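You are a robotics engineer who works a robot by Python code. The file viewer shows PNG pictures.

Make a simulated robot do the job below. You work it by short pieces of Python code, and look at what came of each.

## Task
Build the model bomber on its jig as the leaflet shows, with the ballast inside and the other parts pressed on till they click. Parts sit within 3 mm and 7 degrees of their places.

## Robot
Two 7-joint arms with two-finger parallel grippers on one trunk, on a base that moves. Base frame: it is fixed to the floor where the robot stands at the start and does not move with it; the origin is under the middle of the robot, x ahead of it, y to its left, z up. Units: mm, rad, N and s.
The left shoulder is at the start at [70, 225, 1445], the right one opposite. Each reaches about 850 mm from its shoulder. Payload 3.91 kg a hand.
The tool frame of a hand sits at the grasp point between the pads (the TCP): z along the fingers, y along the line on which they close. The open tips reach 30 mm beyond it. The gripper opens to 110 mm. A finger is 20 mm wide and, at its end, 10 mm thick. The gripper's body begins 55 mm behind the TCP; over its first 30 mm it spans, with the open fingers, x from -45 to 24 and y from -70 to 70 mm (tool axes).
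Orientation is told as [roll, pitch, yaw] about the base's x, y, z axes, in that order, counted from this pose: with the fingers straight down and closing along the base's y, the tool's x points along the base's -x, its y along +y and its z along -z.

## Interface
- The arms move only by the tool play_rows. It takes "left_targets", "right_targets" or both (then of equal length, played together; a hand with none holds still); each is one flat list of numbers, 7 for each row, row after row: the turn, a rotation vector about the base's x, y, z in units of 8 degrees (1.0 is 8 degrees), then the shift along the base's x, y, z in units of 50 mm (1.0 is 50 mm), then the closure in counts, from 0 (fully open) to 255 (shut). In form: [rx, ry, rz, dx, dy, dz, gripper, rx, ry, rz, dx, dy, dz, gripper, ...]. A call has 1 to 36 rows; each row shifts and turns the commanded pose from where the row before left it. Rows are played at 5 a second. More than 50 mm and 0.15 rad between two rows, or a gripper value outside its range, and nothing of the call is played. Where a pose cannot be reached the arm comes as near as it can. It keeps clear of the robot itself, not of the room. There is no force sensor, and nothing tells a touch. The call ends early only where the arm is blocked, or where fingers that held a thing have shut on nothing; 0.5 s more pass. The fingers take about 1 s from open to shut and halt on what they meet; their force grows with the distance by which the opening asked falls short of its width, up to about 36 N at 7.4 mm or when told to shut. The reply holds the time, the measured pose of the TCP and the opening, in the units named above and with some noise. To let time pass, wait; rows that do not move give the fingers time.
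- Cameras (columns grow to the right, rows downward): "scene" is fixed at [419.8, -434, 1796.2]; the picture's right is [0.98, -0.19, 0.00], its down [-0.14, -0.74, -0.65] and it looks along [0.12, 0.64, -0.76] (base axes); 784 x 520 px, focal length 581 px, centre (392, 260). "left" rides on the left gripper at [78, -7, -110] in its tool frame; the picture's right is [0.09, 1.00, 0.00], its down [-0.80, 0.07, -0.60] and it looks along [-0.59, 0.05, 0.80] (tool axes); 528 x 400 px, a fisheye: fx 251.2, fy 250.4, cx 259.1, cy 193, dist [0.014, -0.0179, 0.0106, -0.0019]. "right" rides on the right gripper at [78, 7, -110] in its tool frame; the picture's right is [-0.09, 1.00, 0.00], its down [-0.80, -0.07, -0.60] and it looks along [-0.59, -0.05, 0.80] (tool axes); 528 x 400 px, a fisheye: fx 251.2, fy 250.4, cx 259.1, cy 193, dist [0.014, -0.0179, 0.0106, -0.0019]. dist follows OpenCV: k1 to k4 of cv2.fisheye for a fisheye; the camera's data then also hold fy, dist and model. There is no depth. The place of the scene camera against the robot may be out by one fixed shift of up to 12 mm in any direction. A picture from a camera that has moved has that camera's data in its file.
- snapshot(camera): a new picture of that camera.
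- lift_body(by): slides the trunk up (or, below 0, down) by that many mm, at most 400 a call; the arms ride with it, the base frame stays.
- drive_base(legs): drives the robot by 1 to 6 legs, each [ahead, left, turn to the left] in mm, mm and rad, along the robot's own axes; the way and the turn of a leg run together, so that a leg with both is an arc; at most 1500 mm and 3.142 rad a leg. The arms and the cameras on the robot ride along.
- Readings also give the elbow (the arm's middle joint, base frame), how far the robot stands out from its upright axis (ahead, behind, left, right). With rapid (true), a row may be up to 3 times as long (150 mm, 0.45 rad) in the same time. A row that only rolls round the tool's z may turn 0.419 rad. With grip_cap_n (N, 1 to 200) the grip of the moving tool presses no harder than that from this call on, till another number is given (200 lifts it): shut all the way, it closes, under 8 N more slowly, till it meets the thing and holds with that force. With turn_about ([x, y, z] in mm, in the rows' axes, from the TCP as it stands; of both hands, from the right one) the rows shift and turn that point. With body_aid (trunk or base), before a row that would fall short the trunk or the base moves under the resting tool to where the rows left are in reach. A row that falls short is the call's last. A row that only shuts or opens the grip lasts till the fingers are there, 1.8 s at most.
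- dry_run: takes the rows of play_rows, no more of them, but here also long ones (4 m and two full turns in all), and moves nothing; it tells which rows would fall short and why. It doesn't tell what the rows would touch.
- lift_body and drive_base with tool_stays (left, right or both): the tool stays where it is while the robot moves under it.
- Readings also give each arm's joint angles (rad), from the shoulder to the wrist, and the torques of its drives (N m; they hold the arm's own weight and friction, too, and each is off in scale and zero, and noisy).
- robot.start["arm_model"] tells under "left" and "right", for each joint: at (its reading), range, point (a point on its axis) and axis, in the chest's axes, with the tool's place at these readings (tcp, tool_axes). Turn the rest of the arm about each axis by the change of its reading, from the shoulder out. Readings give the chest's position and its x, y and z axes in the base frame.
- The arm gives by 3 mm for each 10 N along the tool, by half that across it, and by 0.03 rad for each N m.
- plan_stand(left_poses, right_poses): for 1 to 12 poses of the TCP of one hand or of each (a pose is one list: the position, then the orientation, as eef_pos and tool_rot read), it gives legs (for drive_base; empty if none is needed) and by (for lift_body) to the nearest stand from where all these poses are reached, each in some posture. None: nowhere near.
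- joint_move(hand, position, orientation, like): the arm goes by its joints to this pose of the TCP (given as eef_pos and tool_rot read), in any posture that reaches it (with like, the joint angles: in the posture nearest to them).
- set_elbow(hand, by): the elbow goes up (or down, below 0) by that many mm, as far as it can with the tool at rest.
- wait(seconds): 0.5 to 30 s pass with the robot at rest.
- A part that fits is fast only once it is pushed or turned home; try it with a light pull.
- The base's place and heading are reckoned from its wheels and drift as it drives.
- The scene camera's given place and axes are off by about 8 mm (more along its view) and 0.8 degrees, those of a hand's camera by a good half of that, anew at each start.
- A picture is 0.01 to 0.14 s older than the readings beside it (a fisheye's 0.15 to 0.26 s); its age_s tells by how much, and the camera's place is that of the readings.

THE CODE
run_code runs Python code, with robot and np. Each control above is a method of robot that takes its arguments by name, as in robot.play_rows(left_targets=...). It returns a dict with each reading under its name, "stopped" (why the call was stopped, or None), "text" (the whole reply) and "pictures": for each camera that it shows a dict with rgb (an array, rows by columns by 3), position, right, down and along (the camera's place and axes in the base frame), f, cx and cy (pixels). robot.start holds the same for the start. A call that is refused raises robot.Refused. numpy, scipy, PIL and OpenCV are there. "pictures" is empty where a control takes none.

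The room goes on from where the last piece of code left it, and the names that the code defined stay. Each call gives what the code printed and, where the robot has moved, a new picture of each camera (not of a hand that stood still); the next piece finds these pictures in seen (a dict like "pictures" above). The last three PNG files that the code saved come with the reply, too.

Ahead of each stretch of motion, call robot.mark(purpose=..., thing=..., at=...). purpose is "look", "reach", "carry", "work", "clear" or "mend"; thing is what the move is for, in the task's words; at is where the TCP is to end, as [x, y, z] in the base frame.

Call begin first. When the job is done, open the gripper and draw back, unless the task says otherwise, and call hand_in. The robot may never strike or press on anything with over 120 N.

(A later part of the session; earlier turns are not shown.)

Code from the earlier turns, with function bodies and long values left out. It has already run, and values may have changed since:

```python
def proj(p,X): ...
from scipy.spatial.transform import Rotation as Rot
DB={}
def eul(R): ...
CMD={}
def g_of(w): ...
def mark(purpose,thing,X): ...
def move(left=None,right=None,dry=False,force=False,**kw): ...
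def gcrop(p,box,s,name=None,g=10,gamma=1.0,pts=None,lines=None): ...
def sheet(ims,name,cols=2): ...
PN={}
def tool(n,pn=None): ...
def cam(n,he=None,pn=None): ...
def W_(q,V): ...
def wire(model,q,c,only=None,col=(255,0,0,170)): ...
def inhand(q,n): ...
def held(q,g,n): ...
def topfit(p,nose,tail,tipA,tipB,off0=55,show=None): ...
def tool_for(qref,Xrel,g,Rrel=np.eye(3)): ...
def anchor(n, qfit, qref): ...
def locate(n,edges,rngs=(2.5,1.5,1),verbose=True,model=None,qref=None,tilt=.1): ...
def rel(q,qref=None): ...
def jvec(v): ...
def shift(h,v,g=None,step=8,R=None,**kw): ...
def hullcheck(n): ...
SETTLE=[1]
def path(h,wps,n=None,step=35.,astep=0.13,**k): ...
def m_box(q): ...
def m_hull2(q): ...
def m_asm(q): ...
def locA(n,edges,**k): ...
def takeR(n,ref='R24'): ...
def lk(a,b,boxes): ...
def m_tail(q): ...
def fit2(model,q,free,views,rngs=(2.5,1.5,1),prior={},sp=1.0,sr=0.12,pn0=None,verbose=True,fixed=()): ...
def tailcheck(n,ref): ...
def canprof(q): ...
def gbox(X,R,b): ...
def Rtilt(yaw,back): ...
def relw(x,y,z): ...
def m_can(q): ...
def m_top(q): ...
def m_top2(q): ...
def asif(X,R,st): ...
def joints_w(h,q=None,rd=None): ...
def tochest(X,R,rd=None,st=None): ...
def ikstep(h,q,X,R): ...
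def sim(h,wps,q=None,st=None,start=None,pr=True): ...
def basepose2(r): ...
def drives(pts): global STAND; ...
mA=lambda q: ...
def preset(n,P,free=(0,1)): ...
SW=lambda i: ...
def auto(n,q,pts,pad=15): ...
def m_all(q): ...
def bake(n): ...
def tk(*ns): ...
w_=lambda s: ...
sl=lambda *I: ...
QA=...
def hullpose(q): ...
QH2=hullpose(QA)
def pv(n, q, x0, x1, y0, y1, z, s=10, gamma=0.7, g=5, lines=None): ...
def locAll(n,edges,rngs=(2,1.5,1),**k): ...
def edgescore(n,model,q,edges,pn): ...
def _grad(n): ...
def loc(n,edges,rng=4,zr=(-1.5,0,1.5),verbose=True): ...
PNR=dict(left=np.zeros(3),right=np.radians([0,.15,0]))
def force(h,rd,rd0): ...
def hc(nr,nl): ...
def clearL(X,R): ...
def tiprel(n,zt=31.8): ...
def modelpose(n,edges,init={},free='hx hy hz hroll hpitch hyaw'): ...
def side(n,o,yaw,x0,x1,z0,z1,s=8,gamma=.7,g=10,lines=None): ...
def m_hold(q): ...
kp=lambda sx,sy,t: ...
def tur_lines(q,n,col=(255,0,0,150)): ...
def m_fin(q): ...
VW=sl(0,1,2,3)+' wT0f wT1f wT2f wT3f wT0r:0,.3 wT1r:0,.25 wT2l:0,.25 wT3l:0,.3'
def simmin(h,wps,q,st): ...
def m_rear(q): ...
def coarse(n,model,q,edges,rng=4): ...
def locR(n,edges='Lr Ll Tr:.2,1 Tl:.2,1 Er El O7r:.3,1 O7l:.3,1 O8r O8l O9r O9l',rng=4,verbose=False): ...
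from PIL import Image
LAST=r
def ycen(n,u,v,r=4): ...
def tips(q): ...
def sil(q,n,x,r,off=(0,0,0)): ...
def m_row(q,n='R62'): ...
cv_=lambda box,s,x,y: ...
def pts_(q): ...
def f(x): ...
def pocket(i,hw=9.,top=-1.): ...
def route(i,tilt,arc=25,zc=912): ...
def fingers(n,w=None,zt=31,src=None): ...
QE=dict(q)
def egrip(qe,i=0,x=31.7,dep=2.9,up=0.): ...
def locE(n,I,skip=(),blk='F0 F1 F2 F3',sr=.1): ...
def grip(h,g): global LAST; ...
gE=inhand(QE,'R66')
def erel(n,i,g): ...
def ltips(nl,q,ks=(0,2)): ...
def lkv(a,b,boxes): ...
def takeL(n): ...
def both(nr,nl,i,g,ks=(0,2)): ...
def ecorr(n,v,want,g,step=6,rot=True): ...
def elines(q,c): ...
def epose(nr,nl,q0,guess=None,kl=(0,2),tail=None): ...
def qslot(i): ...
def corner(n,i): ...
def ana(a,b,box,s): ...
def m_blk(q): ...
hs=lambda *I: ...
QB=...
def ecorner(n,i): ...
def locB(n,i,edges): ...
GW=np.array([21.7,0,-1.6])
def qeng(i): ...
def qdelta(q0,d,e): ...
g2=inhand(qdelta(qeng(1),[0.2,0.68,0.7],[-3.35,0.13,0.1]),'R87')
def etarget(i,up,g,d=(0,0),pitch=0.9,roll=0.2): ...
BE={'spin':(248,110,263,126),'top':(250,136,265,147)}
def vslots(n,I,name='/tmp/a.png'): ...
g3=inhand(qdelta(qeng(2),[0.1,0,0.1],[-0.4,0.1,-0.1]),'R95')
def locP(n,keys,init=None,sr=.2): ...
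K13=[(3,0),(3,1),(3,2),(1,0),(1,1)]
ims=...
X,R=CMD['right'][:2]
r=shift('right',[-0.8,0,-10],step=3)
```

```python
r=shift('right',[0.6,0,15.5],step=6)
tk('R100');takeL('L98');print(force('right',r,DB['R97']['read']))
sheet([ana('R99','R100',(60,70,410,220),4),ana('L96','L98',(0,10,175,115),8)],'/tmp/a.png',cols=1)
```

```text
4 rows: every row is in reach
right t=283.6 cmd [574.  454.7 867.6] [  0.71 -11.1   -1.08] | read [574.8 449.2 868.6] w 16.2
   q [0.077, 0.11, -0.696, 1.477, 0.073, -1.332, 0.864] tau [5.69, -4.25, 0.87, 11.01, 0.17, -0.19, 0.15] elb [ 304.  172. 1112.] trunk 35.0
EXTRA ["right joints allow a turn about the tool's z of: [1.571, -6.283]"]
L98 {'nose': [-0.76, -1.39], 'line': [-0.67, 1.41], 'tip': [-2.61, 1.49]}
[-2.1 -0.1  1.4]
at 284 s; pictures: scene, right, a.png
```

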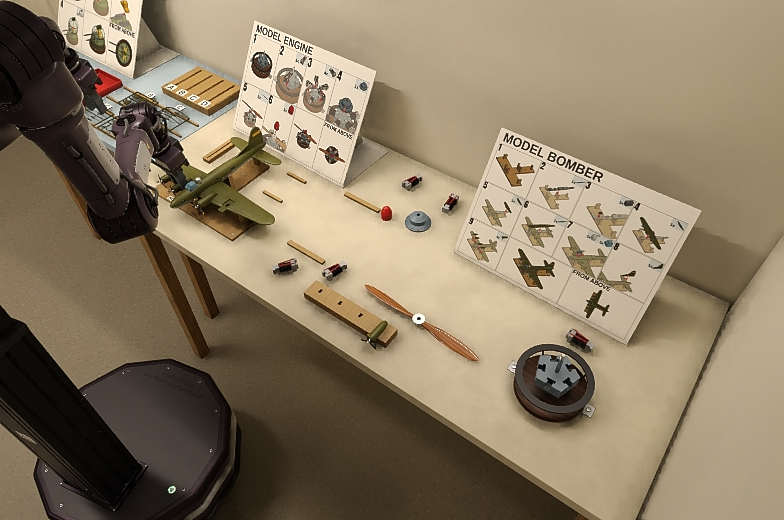

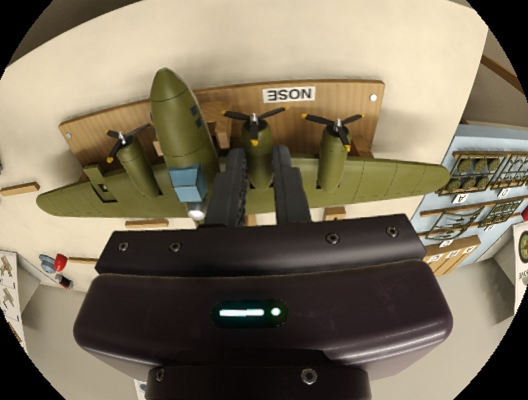

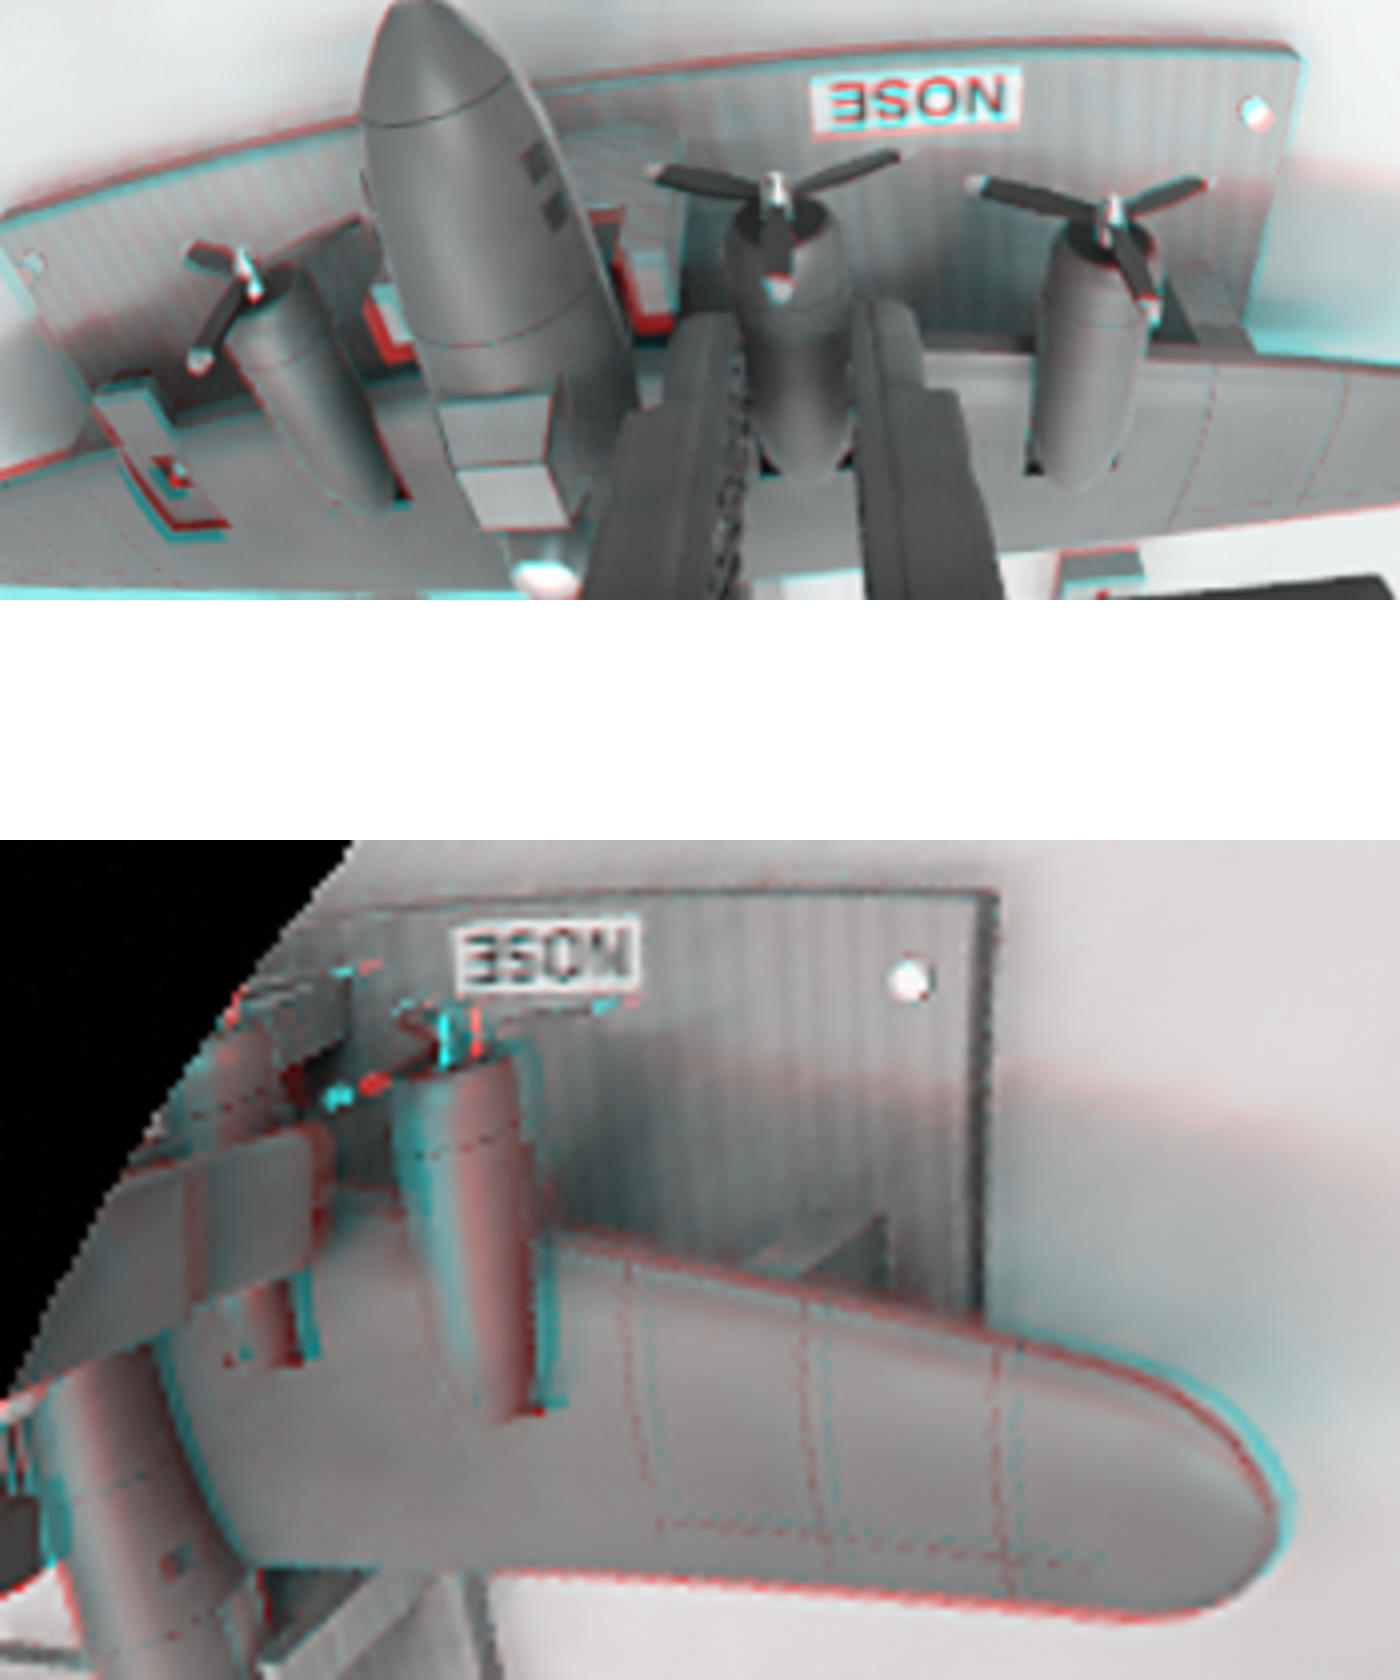

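```python
Xe,Re=egrip(QE,3,x=31.4,dep=1.6,up=0);print(Xe)
X,R=CMD['right'][:2]
wps=[(X+[0,1,32],R),(X+[4,-18,46],R),(np.array([590,350,910.]),R),(np.array([603,220,898.]),Re),(np.array([590,40,882.]),Re),(Xe+[9,26,32],Re),(Xe+[1,1.2,20],Re)]
q_=simmin('right',wps+[(Xe,Re)],LAST['right_joint angles'],None)
mark('clear','engine',X+[0,0,32]);SETTLE[0]=0
r=move(right=[(X+[0,0,-6],R,None)],step=6,quiet=True)
r=grip('right',g_of(22.5))
mark('reach','engine',Xe);SETTLE[0]=3
r=move(right=[w+(None if k<2 else g_of(27),) for k,w in enumerate(wps)],step=30)
tk('R101');takeL('L99');EB='F0 F1 F2 F3 K0 K1 K2 SL SR:0,.6 '+hs(0,1,2);v=locB('R101',3,EB)
gcrop(DB['R101'],(180,80,500,200),4.5,'/tmp/a.png',gamma=.7,g=0,lines=wire(m_blk,QB,cam('R101')))
```

```text
[ 522.811 -181.257  832.625]
  end [-0.09  0.33  1.18  1.04 -0.81 -1.04 -0.16] min q2 -0.05 q6 -1.47 max|q5| 0.92 minq4 1.04
1 rows: every row is in reach
EXTRA ["right joints allow a turn about the tool's z of: [1.571, -6.283]"]
w 22.2 None
25 rows: every row is in reach
right t=291.7 cmd [ 523.8 -180.1  852.6] [  0.   -12.    -1.29] | read [ 521.6 -185.3  850.5] w 27.1
   q [-0.115, 0.351, 1.182, 1.086, -0.923, -1.044, -0.058] tau [1.26, 12.37, 2.86, 9.65, 0.17, 0.18, -0.02] elb [ 270.   62. 1136.] trunk 35.0
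EXTRA ["right joints allow a turn about the tool's z of: [6.283, -4.538]"]
L99 {'nose': [-0.1, -1.42], 'line': [0.24, -0.86], 'tip': [1.2, -0.26]}
R101 pn [ 0.46 -1.01 -0.17] [0.01 0.02 0.  ] {'t3_0': [-0.1, 0.5], 't3_1': [0.5, -0.3], 't3_2': [-0.3, -0.1]}
front corner rel [20.58  0.94 17.03] [  0.12 -12.23  -0.25]
hw=6.43(0.15)
  rms 0.18 off: []
   R101 [ 0.42 -0.05 -1.17] [-0.06  0.02 -0.05]
R101 front corner rel [21.    0.87 15.86] [  0.05 -12.23  -0.28]
at 292 s; pictures: scene, right, a.png
```

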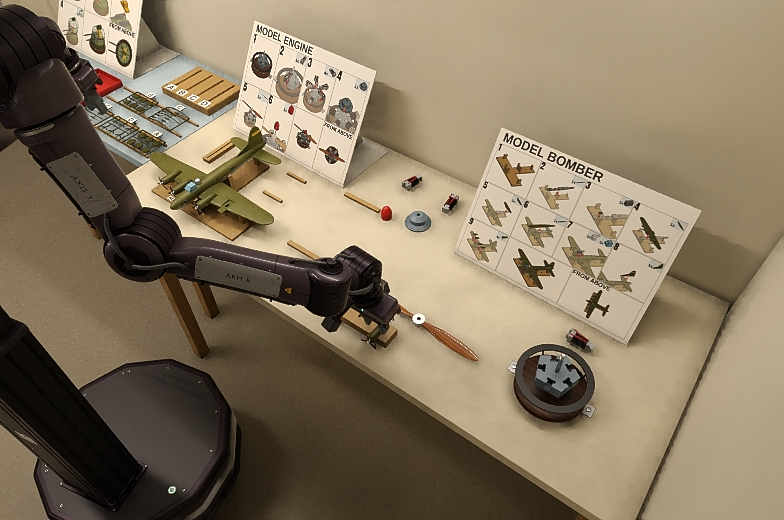

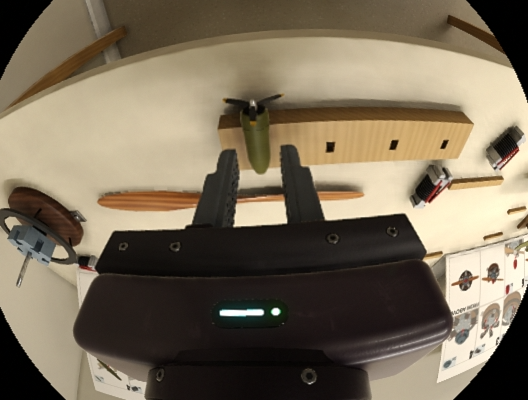

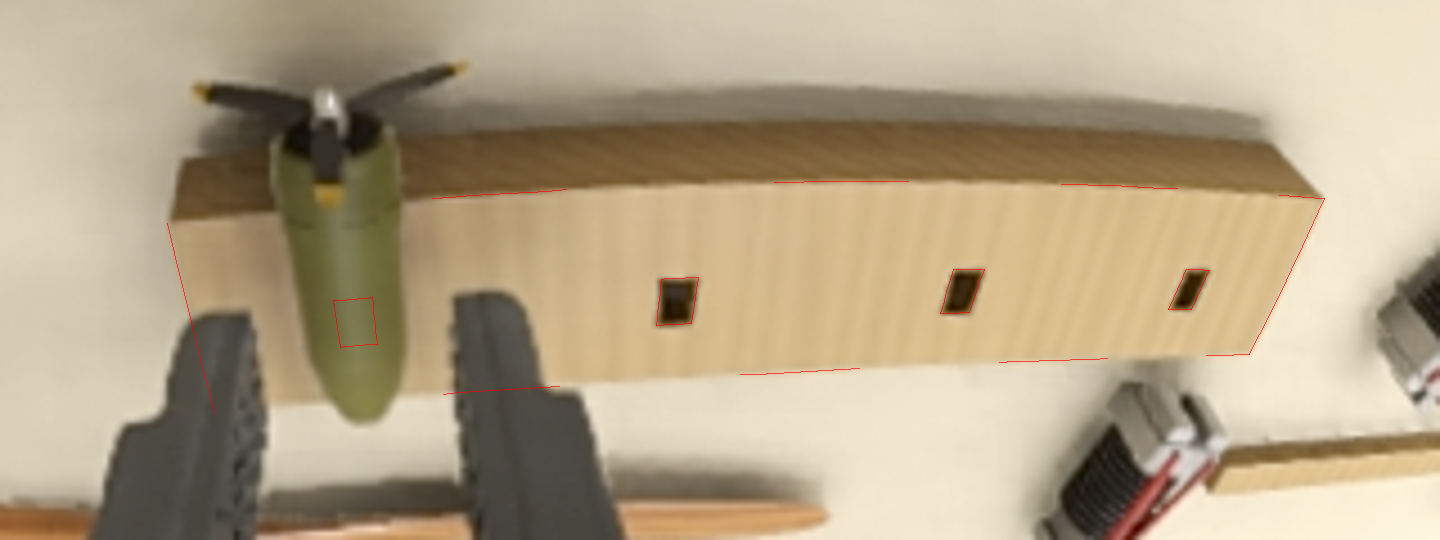

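```python
SETTLE[0]=2
r=shift('right',GW-v+[0.2,-0.8,0.],step=7)
tk('R102');v=locB('R102',3,EB);print(force('right',r,DB['R101']['read']));print(rel(epose('R102',None,qeng(3)),qeng(3)))
```

```text
4 rows: every row is in reach
right t=292.9 cmd [ 524.7 -181.7  835.2] [  0.   -12.    -1.29] | read [ 524.4 -187.4  834.4] w 27.1
   q [-0.117, 0.375, 1.143, 1.012, -0.86, -0.991, -0.098] tau [1.34, 12.17, 3.23, 9.62, 0.07, 0.09, 0.04] elb [ 267.   52. 1140.] trunk 35.0
EXTRA ["right joints allow a turn about the tool's z of: [6.109, -4.538]"]
R102 pn [ 0.94 -0.17  0.1 ] [-0.01  0.01  0.02] {'t3_0': [0.0, 0.4], 't3_1': [0.3, 0.1], 't3_2': [-0.4, -0.7]}
front corner rel [21.99 -1.54  0.59] [  0.01 -12.22  -0.31]
hw=6.31(0.14)
  rms 0.16 off: []
   R102 [ 0.11  0.09 -0.96] [-0.05  0.04 -0.  ]
R102 front corner rel [22.08 -1.47 -0.37] [ -0.03 -12.2   -0.33]
[-0.4  0.4  0.5]
 res [-0.  0.  0.  0. -0. -0.]
(array([-0.69,  0.16,  0.45]), array([-0.05, -1.14, -0.87]))
at 293 s; pictures: scene, right
```

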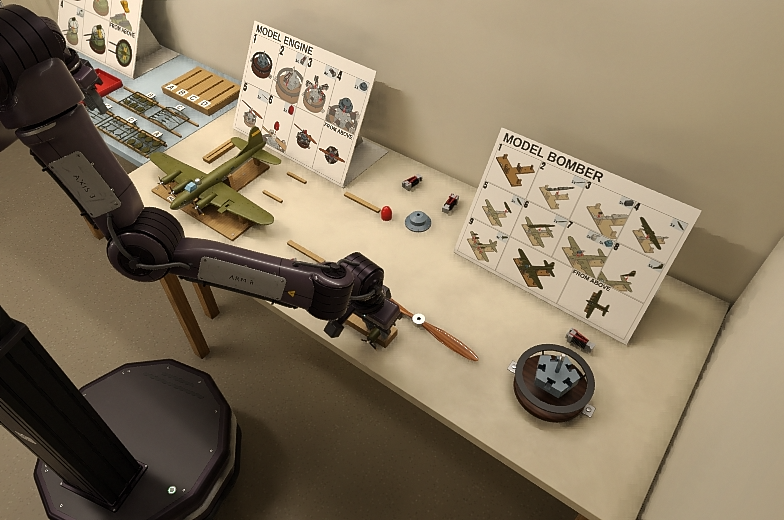

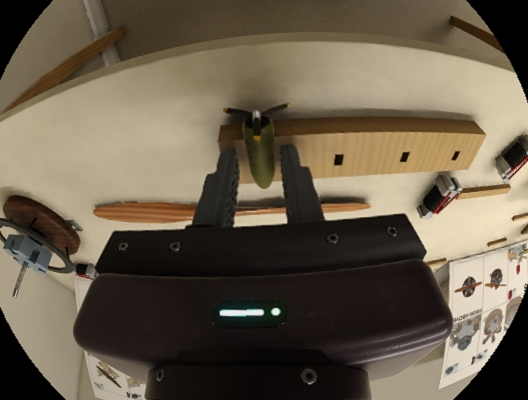

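```python
r=shift('right',[-0.1,1.3,-1.4],step=7)
tk('R103');v=locB('R103',3,EB);print(force('right',r,DB['R101']['read']))
```

```text
1 rows: every row is in reach
right t=293.6 cmd [ 524.6 -180.4  833.8] [  0.   -12.    -1.29] | read [ 522.9 -186.1  833.5] w 27.1
   q [-0.119, 0.374, 1.138, 1.012, -0.855, -0.986, -0.099] tau [1.4, 12.55, 3.05, 8.9, 0.13, 0.1, 0.04] elb [ 268.   55. 1139.] trunk 35.0
EXTRA ["right joints allow a turn about the tool's z of: [6.109, -4.538]"]
R103 pn [ 0.48 -0.32 -0.13] [0.   0.02 0.01] {'t3_0': [-0.0, 0.4], 't3_1': [0.4, -0.1], 't3_2': [-0.3, -0.3]}
front corner rel [21.42  0.01 -0.64] [  0.06 -12.16  -0.25]
hw=6.33(0.14)
  rms 0.17 off: []
   R103 [ 0.48 -0.15 -1.05] [-0.07  0.01 -0.05]
R103 front corner rel [21.91 -0.16 -1.69] [ -0.02 -12.17  -0.29]
[ 1.1 -1.7 -2.7]
at 294 s; pictures: scene
```

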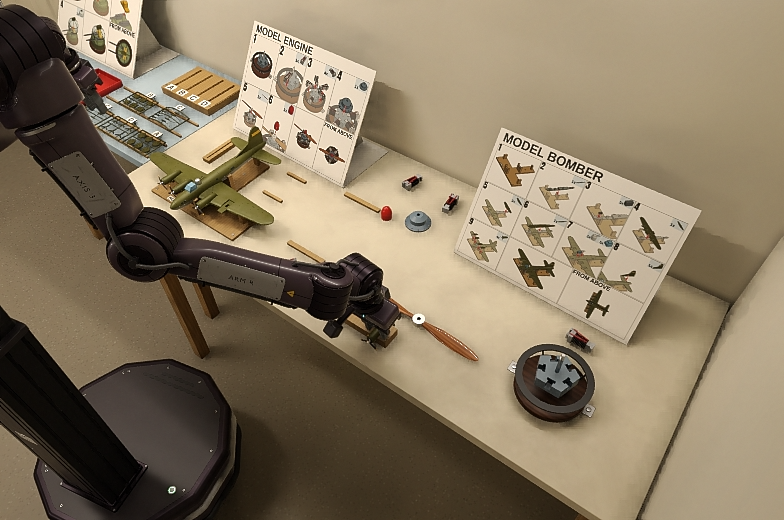

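```python
r=grip('right',255)
tk('R104');PN['R104']=np.r_[tool('R103')[0]-tool('R104')[0],Rot.from_matrix(tool('R103')[1]@tool('R104')[1].T).as_rotvec()]
fit2(m_blk,QB,'hw',[('R104',EB)],rngs=(1.5,1.2,1),sp=.5,sr=.08,pn0=PN['R104'].copy());ecorner('R104',3)
for n in('R103','R104'): print(n,rel(epose(n,None,qeng(3)),qeng(3)))
ana('R103','R104',(180,90,440,210),5).save('/tmp/a.png');lk('R95','R104',BE)
```

```text
w 16.3 None
hw=6.26(0.14)
  rms 0.19 off: []
   R104 [ 0.21  0.59 -0.76] [-0.07 -0.03 -0.09]
R104 front corner rel [22.1   0.45 -2.45] [  0.01 -12.15  -0.34]
 res [-0.  0.  0. -0. -0. -0.]
R103 (array([-0.37, -0.06,  0.32]), array([-0.19, -0.99, -0.33]))
 res [-0.   0.   0.1  0.  -0.1 -0. ]
R104 (array([-0.75,  0.86,  1.02]), array([-0.09, -0.83, -0.86]))
spin [ 0.14 -0.98] | top [-0.12 -0.76] |
at 295 s; pictures: scene, right, a.png
```

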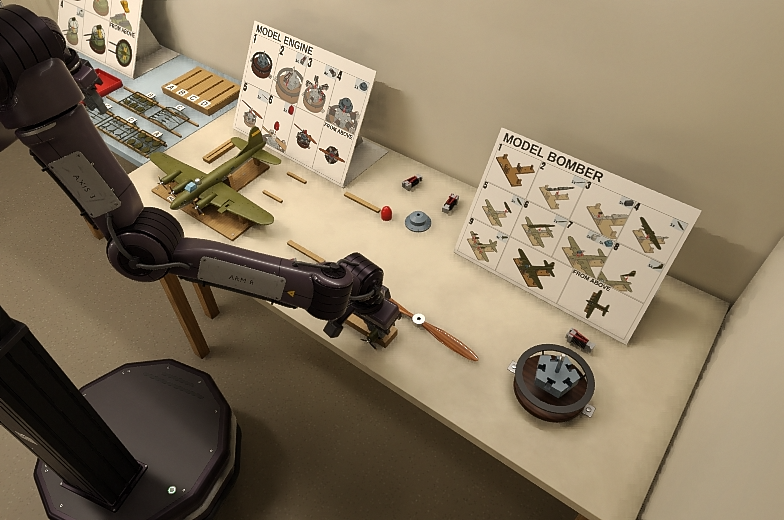

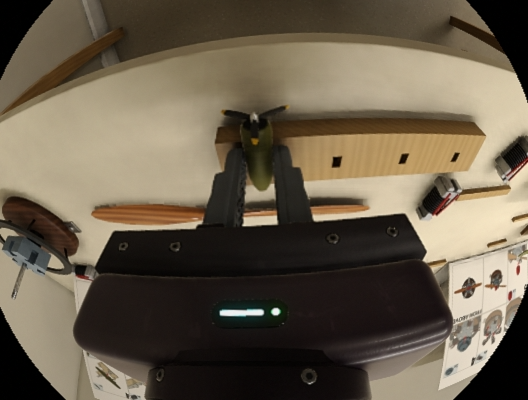

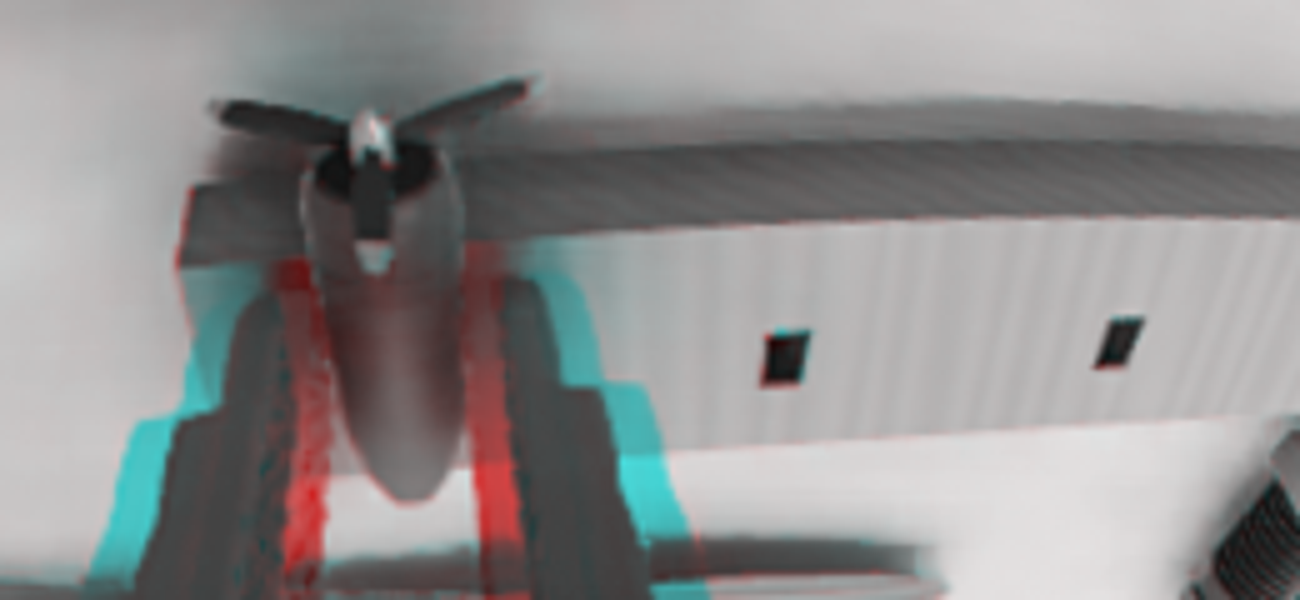

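```python
g4=inhand(qdelta(qeng(3),[0,0.6,0.5],[0,0.15,-0.3]),'R104')
Xt,Rt=etarget(0,14,g4);Rt=Rot.from_euler('xyz',[-.15,-.05,.7],degrees=True).as_matrix()@Rt;Xt=Xt+[-1.8,-1,0];print(Xt,eul(Rt))
X,R=CMD['right'][:2]
wps=[(X+[0,0,14],R),(X+[20,50,38],R),(np.array([590,40,884.]),R),(np.array([602,180,895.]),Rt),(Xt+[5,-35,19],Rt),(Xt+[0,-5,11],Rt),(Xt,Rt)]
q_=simmin('right',wps,LAST['right_joint angles'],None)
mark('carry','engine',Xt+[0,0,-14]);SETTLE[0]=0
r=move(right=[wps[0]+(None,)],step=7,quiet=True);SETTLE[0]=3
r=move(right=[w+(None,) for w in wps[1:]],step=30)
tk('R105');lk('R104','R105',BE);print(tool('R105')[0],eul(tool('R105')[1]))
def vprops(n,I,box,s,g=None,name='/tmp/a.png'): return gcrop(DB[n],box,s,name,gamma=.7,g=0,pts=np.concatenate([proj(cam(n),W_(qslot(i),tips(QE))) for i in I]+([proj(cam(n),W_(held(QE,g,n),tips(QE)))] if g else [])),lines=[(proj(cam(n),W_(QH2,a)),col) for i in I for a,col in pocket(i,9.4)[:1]])
vprops('R105',(1,2,3),(130,60,510,220),4,g4)
```

```text
in hand: origin [30.98  0.02 23.47] rpy [ 0.   12.3   0.04]
[580.457 315.106 874.991] [  0.419 -11.321  -1.125]
  end [-0.17  0.2  -0.32  1.71 -0.11 -1.32  0.71] min q2 -0.02 q6 -1.35 max|q5| 0.97 minq4 1.02
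3 rows: every row is in reach
EXTRA ["right joints allow a turn about the tool's z of: [6.283, -4.538]"]
19 rows: every row is in reach
right t=300.7 cmd [580.5 315.1 875. ] [  0.42 -11.32  -1.12] | read [579.4 311.3 874.4] w 16.3
   q [-0.204, 0.195, -0.29, 1.73, -0.101, -1.299, 0.674] tau [4.22, 0.16, 2.14, 10.38, 0.21, 0.12, -0.02] elb [ 237.  121. 1117.] trunk 35.0
EXTRA ["right joints allow a turn about the tool's z of: [1.92, -6.109]"]
spin [-0.54  0.08] | top [-2.69  0.75] | 
[581.622 316.386 875.953] [  0.7   -11.307  -1.246]
at 301 s; pictures: scene, right, a.png
```

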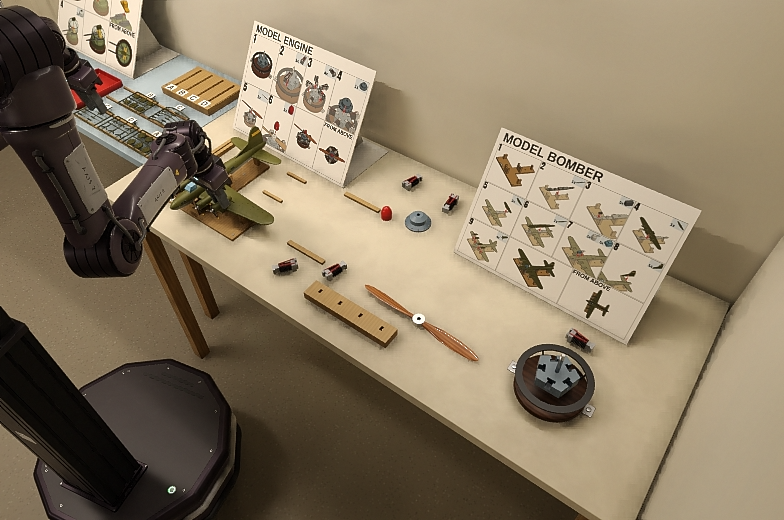

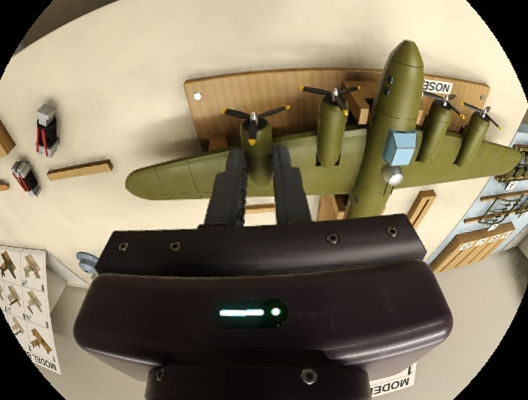

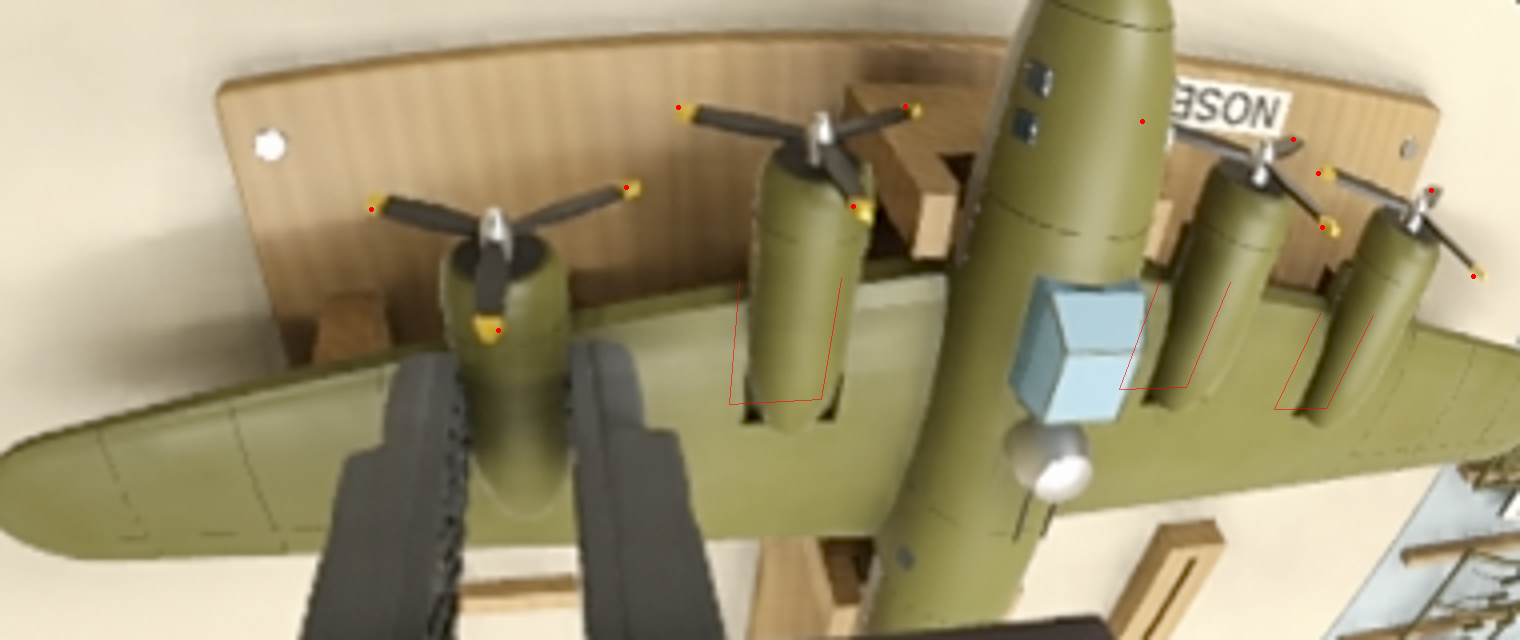

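```python
qa=held(QE,g4,'R104');da,ea=rel(epose('R104',None,qa),qa)
qb=held(QE,g4,'R105');db,eb=rel(epose('R105',None,qb),qb);print(da,ea,db,eb)
for n,g in(('R88',g2),('R96',g3),('R68',gE)):
    q0=held(QE,g,n);print(n,rel(epose(n,None,q0),q0))
K0=[(1,0),(1,1),(1,2),(2,0),(3,1)]
locP('R105',K0,init=np.r_[-1,-1.5,0,PNR['right']]);v=erel('R105',0,g4)
def pvana(a,b,x0,x1,y0,y1,z,s=6):
    g=lambda n:np.array(pv(n,QH2,x0,x1,y0,y1,z,s=s,g=1000).convert('L'));A,Bq=g(a),g(b);return Image.fromarray(np.dstack([A,Bq,Bq])).rotate(-90,expand=True)
sheet([pvana('R89','R105',-50,50,-215,20,-4.5),ana('R104','R105',(190,95,330,205),6)],'/tmp/a.png',cols=1)
```

```text
res [-0.  0.  0.  0. -0. -0.]
 res [ 0.   0.   0.   0.  -0.1 -0. ]
[-0.78  0.26  0.57] [-0.09 -0.99 -0.58] [-1.14  0.05  0.82] [ 2.78 -0.1  -0.61]
 res [-0.   0.   0.1 -0.  -0.1 -0. ]
R88 (array([-1.43,  0.04,  1.87]), array([ 0.06, -0.9 , -0.3 ]))
 res [-0.   0.   0.1  0.  -0.  -0. ]
R96 (array([-0.66,  0.14,  0.91]), array([ 0.14, -0.53, -1.16]))
 res [-0.   0.   0.1  0.  -0.1 -0. ]
R68 (array([-1.16,  0.45,  1.97]), array([-1.28, -0.61, -0.81]))
R105 pn [-0.22 -1.09 -1.57] [ 0.14  0.11 -0.49] {(1, 0): [0.2, 0.5], (1, 1): [0.0, -0.0], (1, 2): [-1.2, -0.4], (2, 0): [0.1, -0.0], (3, 1): [-0.2, -0.1]}
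R105 peg rel slot [-0.87 -0.64 13.38] [0.46 0.97 0.15]
at 301 s; pictures: a.png
```

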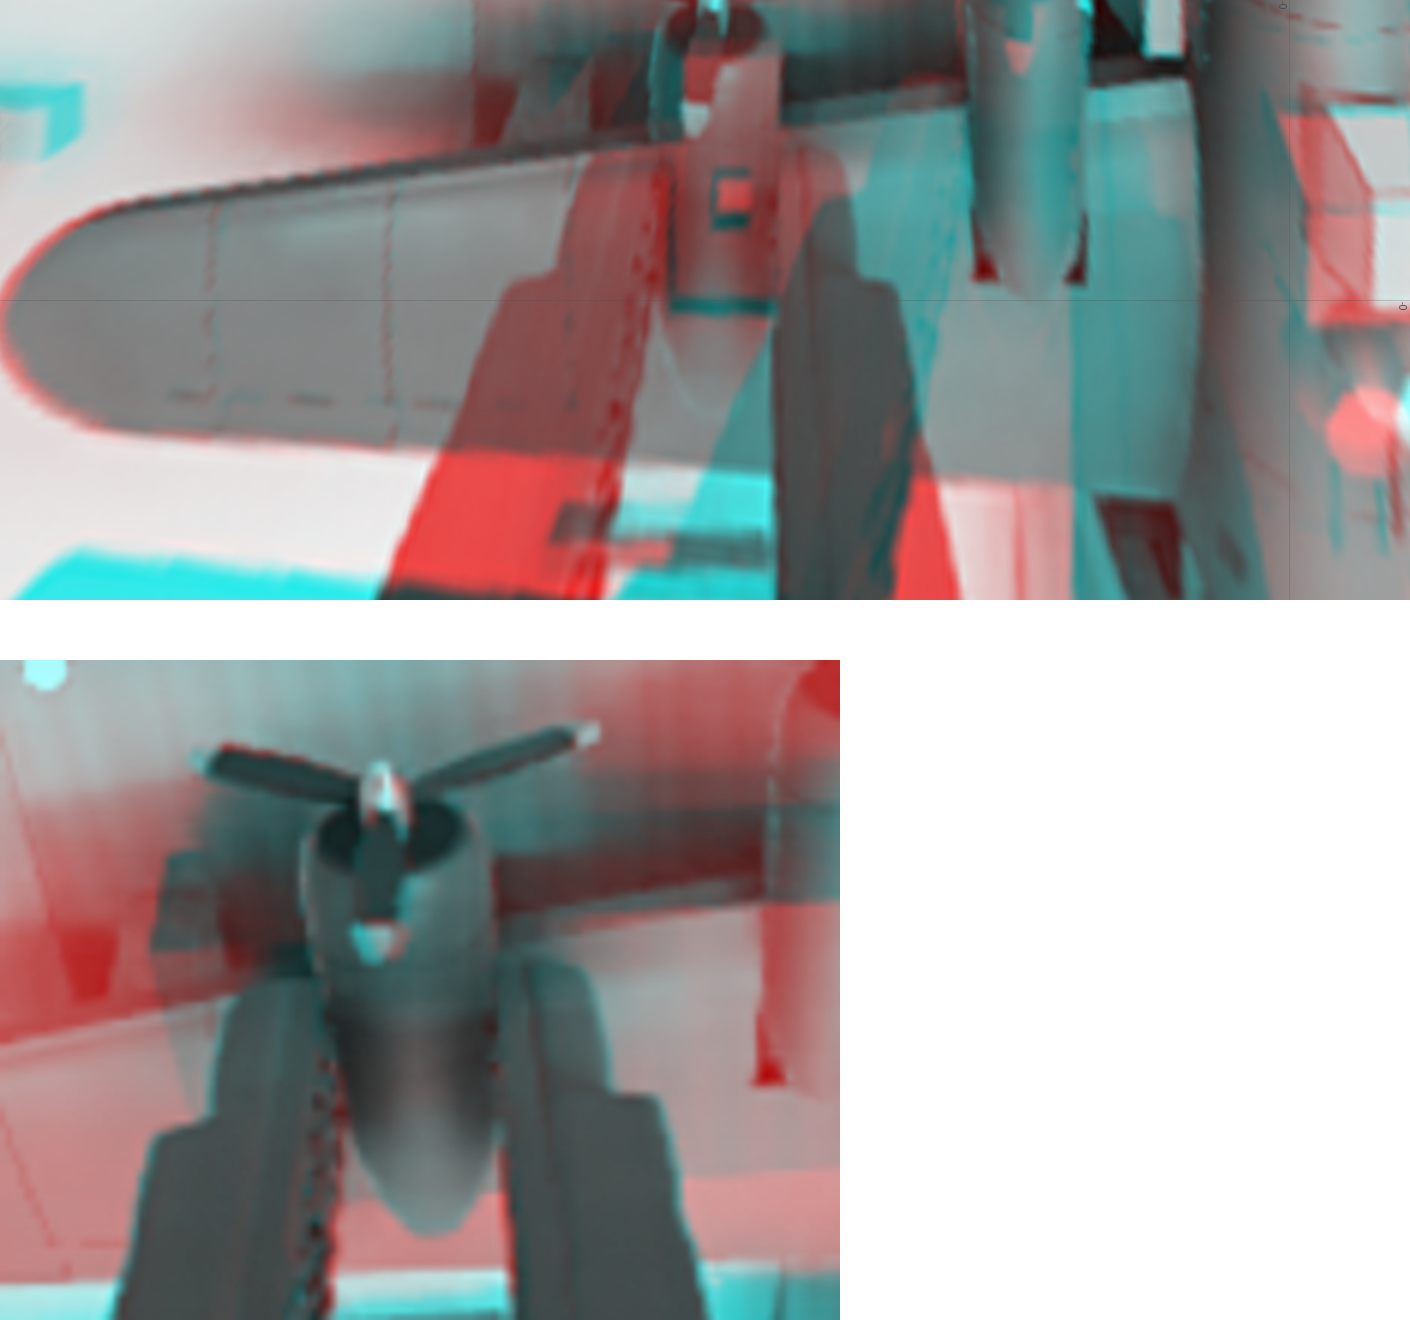

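```python
g4=inhand(qdelta(qb,[0,-0.15,0.2],[2.85,0.4,0]),'R105');v=erel('R105',0,g4)
X,R=tool('R105');Xw,Rw=etarget(0,6.8,g4,d=(-0.4,0),pitch=1.0,roll=0.5);dR=Rw@R.T;print(Xw-X,np.degrees(Rot.from_matrix(dR).as_rotvec()))
SETTLE[0]=2
r=move(right=[(CMD['right'][0]+Xw-X,dR@CMD['right'][1],None)],step=4)
tk('R106');locP('R106',K0,init=PN['R105']);v=erel('R106',0,g4);print(force('right',r,DB['R105']['read']));lk('R105','R106',BE)
sheet([pvana('R89','R106',-50,50,-215,20,-4.5),vprops('R106',(1,2,3),(130,60,510,220),3.7,g4,None)],'/tmp/a.png',cols=1)
```

```text
in hand: origin [30.41  0.69 21.84] rpy [ 2.81 12.6   0.54]
R105 peg rel slot [-0.66  0.59 14.88] [3.18 1.26 0.64]
[ 0.109  1.152 -8.12 ] [-2.683 -0.194 -0.581]
4 rows: every row is in reach
right t=302.1 cmd [580.6 316.3 866.9] [ -2.31 -11.57  -1.16] | read [580.2 311.2 869. ] w 16.3
   q [-0.161, 0.25, -0.384, 1.696, -0.037, -1.314, 0.71] tau [3.44, 0.0, 2.42, 8.97, 0.17, 0.02, -0.04] elb [ 249.  109. 1119.] trunk 35.0
EXTRA ["right joints allow a turn about the tool's z of: [2.094, -6.109]"]
R106 pn [-1.92 -1.2  -0.13] [ 0.28  0.07 -0.52] {(1, 0): [-0.1, -0.0], (1, 1): [0.1, 0.1], (1, 2): [-1.3, -0.2], (2, 0): [0.2, -0.1], (3, 1): [0.1, 0.3]}
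R106 peg rel slot [-0.01 -1.24  8.31] [0.3  0.96 0.17]
[ 1.2  0.3 -4.2]
spin [-0.05  0.  ] | top [-0.05  0.  ] |
at 302 s; pictures: scene, right, a.png
```

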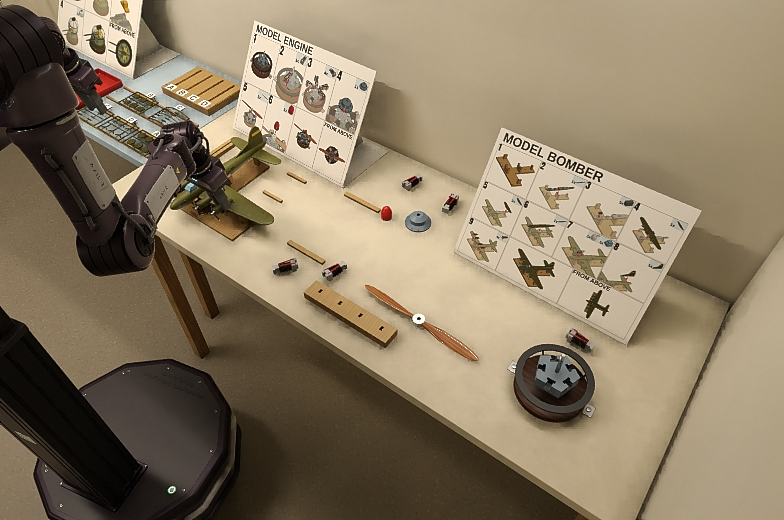

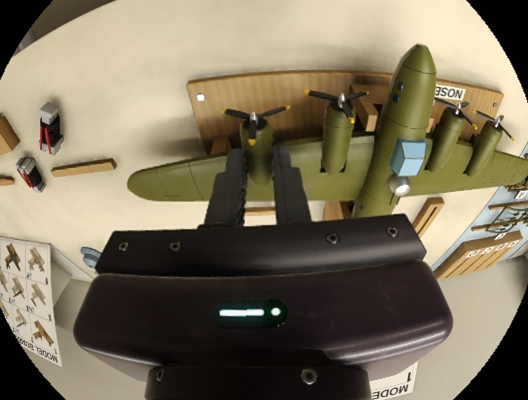

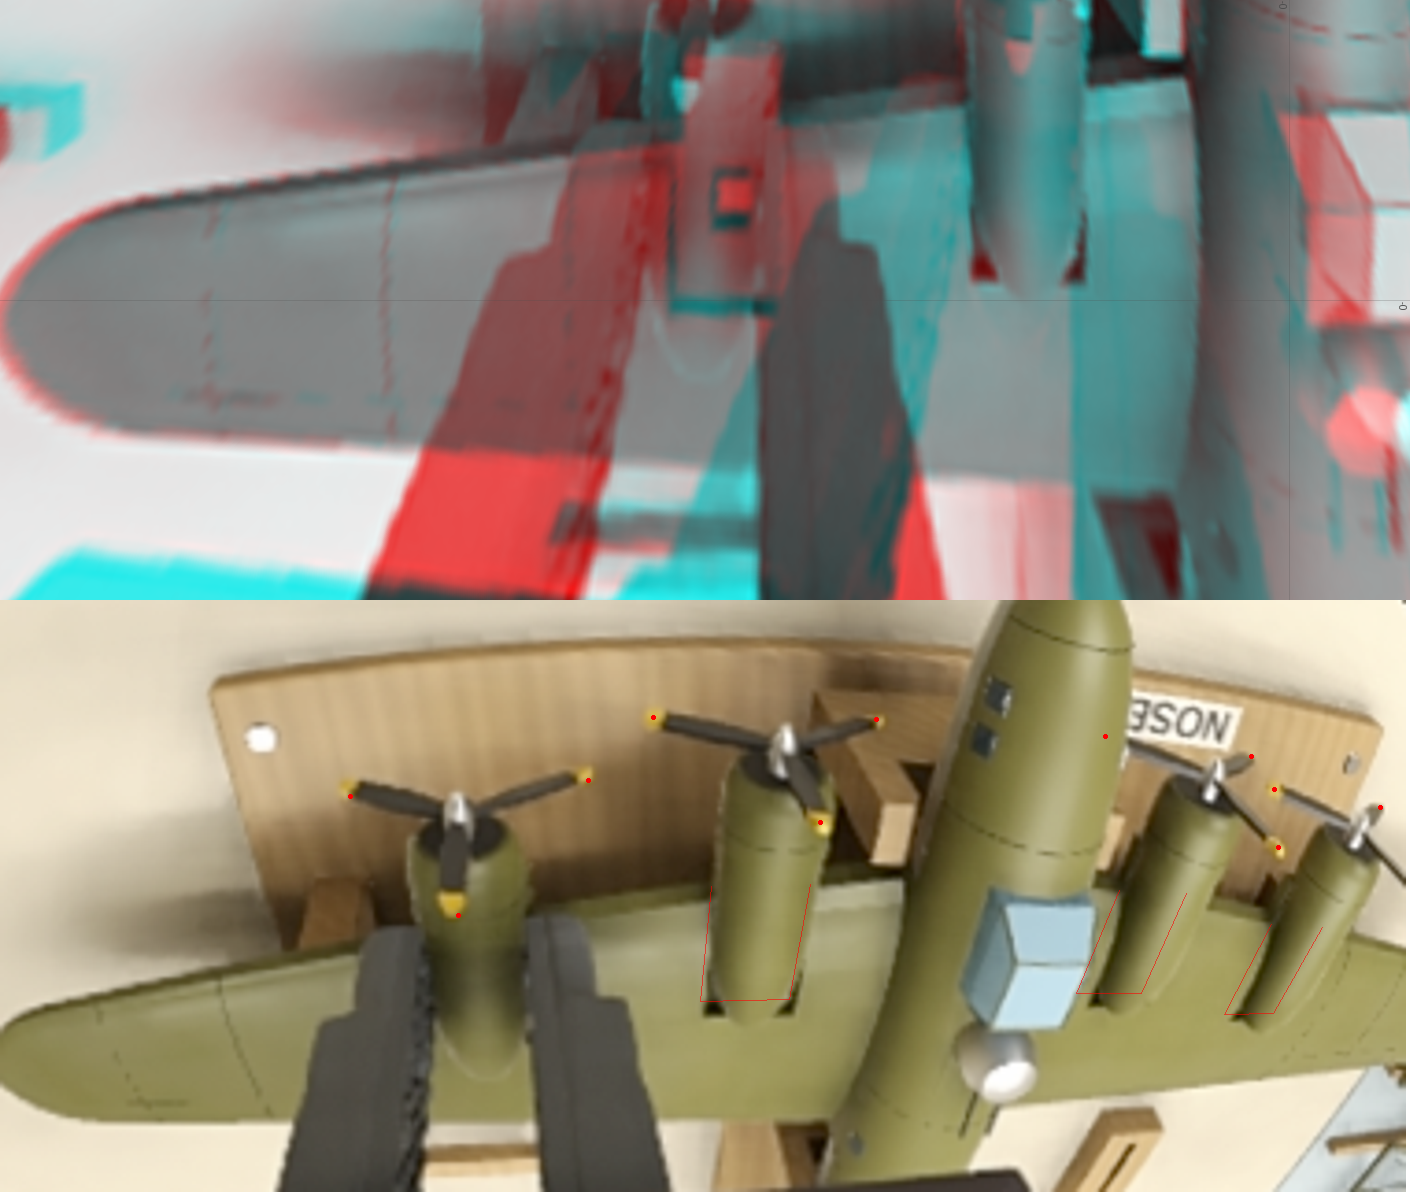

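```python
g40=inhand(qdelta(qeng(3),[0,0.6,0.5],[0,0.15,-0.3]),'R104')
g4=inhand(qdelta(held(QE,g40,'R106'),[0,-0.15,0.2],[2.85,0.4,0]),'R106');v=erel('R106',0,g4)
q0=held(QE,g4,'R106');print(rel(epose('R106',None,q0),q0));print(rel(epose('R106',None,qslot(1)),qslot(1)))
vprops('R106',(1,),(190,80,380,205),7,g4)
```

```text
in hand: origin [30.98  0.02 23.47] rpy [ 0.   12.3   0.04]
in hand: origin [30.94 -0.13 23.27] rpy [ 2.85 12.7   0.04]
R106 peg rel slot [-0.25 -2.48  6.78] [ 0.45  1.04 -0.32]
 res [-0.   0.   0.1  0.  -0.1 -0. ]
(array([-1.23,  0.28,  0.78]), array([ 0.04, -0.62, -0.57]))
 res [-0.   0.   0.1 -0.  -0.1 -0. ]
(array([-1.29, -0.49,  2.42]), array([ 0.91, -0.63,  0.18]))
at 302 s; pictures: a.png
```

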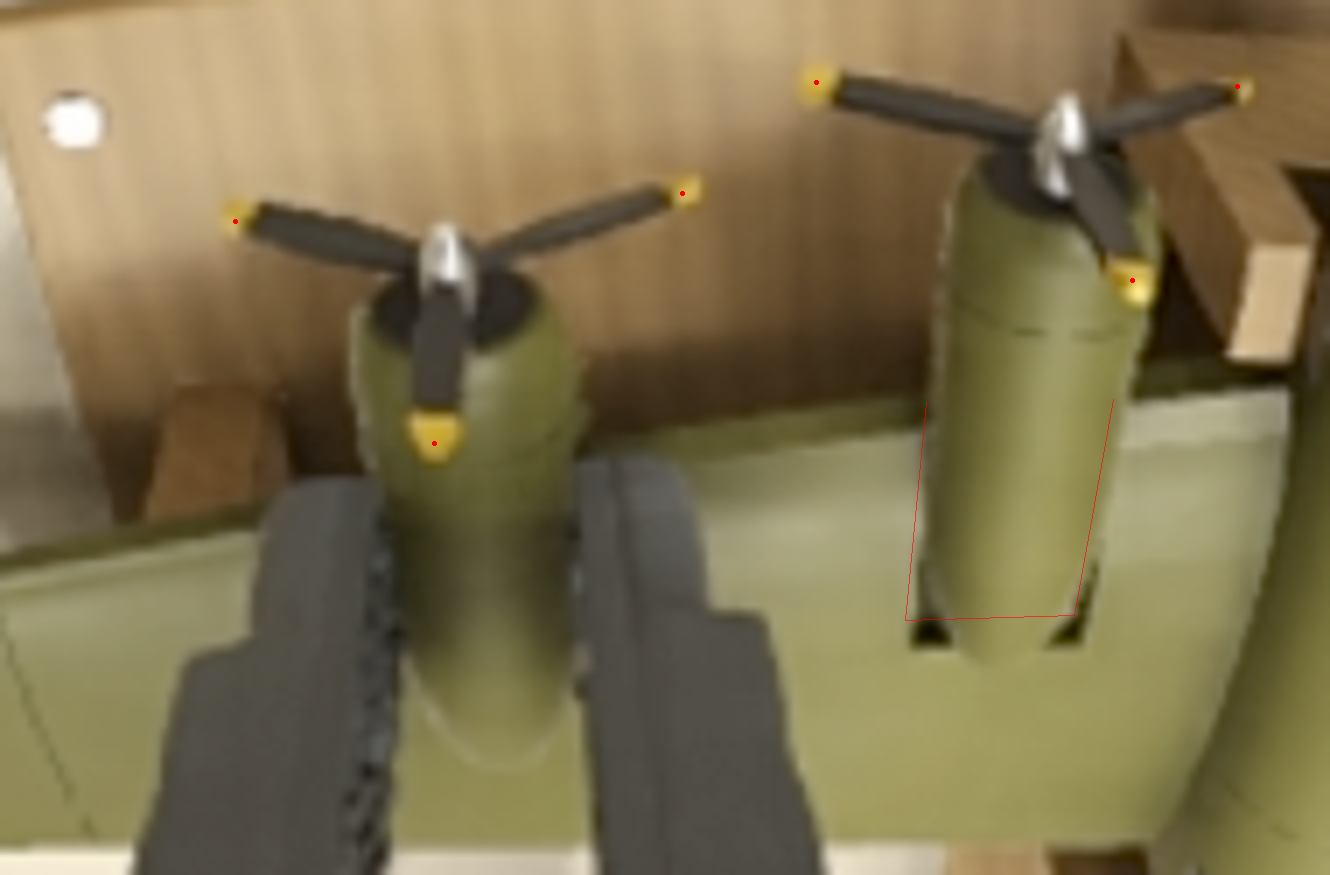

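```python
r=shift('right',[0.1,2.1,-0.9],step=4)
tk('R107');locP('R107',K0,init=PN['R106']);v=erel('R107',0,g4);print(force('right',r,DB['R105']['read']));lk('R105','R107',BE)
sheet([pvana('R89','R107',-50,50,-215,20,-4.5),vprops('R107',(1,2,3),(130,60,510,220),3.7,g4,None)],'/tmp/a.png',cols=1)
```

```text
1 rows: every row is in reach
right t=302.7 cmd [580.7 318.4 866. ] [ -2.31 -11.57  -1.16] | read [580.6 314.1 866.1] w 16.3
   q [-0.154, 0.244, -0.386, 1.684, -0.037, -1.311, 0.71] tau [4.48, -0.15, 2.71, 10.85, 0.25, 0.04, 0.01] elb [ 255.  110. 1118.] trunk 35.0
EXTRA ["right joints allow a turn about the tool's z of: [2.094, -6.109]"]
R107 pn [-2.35 -0.22 -0.86] [ 0.16  0.09 -0.15] {(1, 0): [0.2, 0.1], (1, 1): [-0.0, -0.0], (1, 2): [-1.2, -0.0], (2, 0): [0.3, -0.0], (3, 1): [-0.2, -0.2]}
R107 peg rel slot [ 0.43 -0.52  3.82] [0.48 1.21 0.08]
[-0.2 -0.3  1.6]
spin [-0.05  0.01] | top [-0.09  0.01] |
at 303 s; pictures: scene, a.png
```

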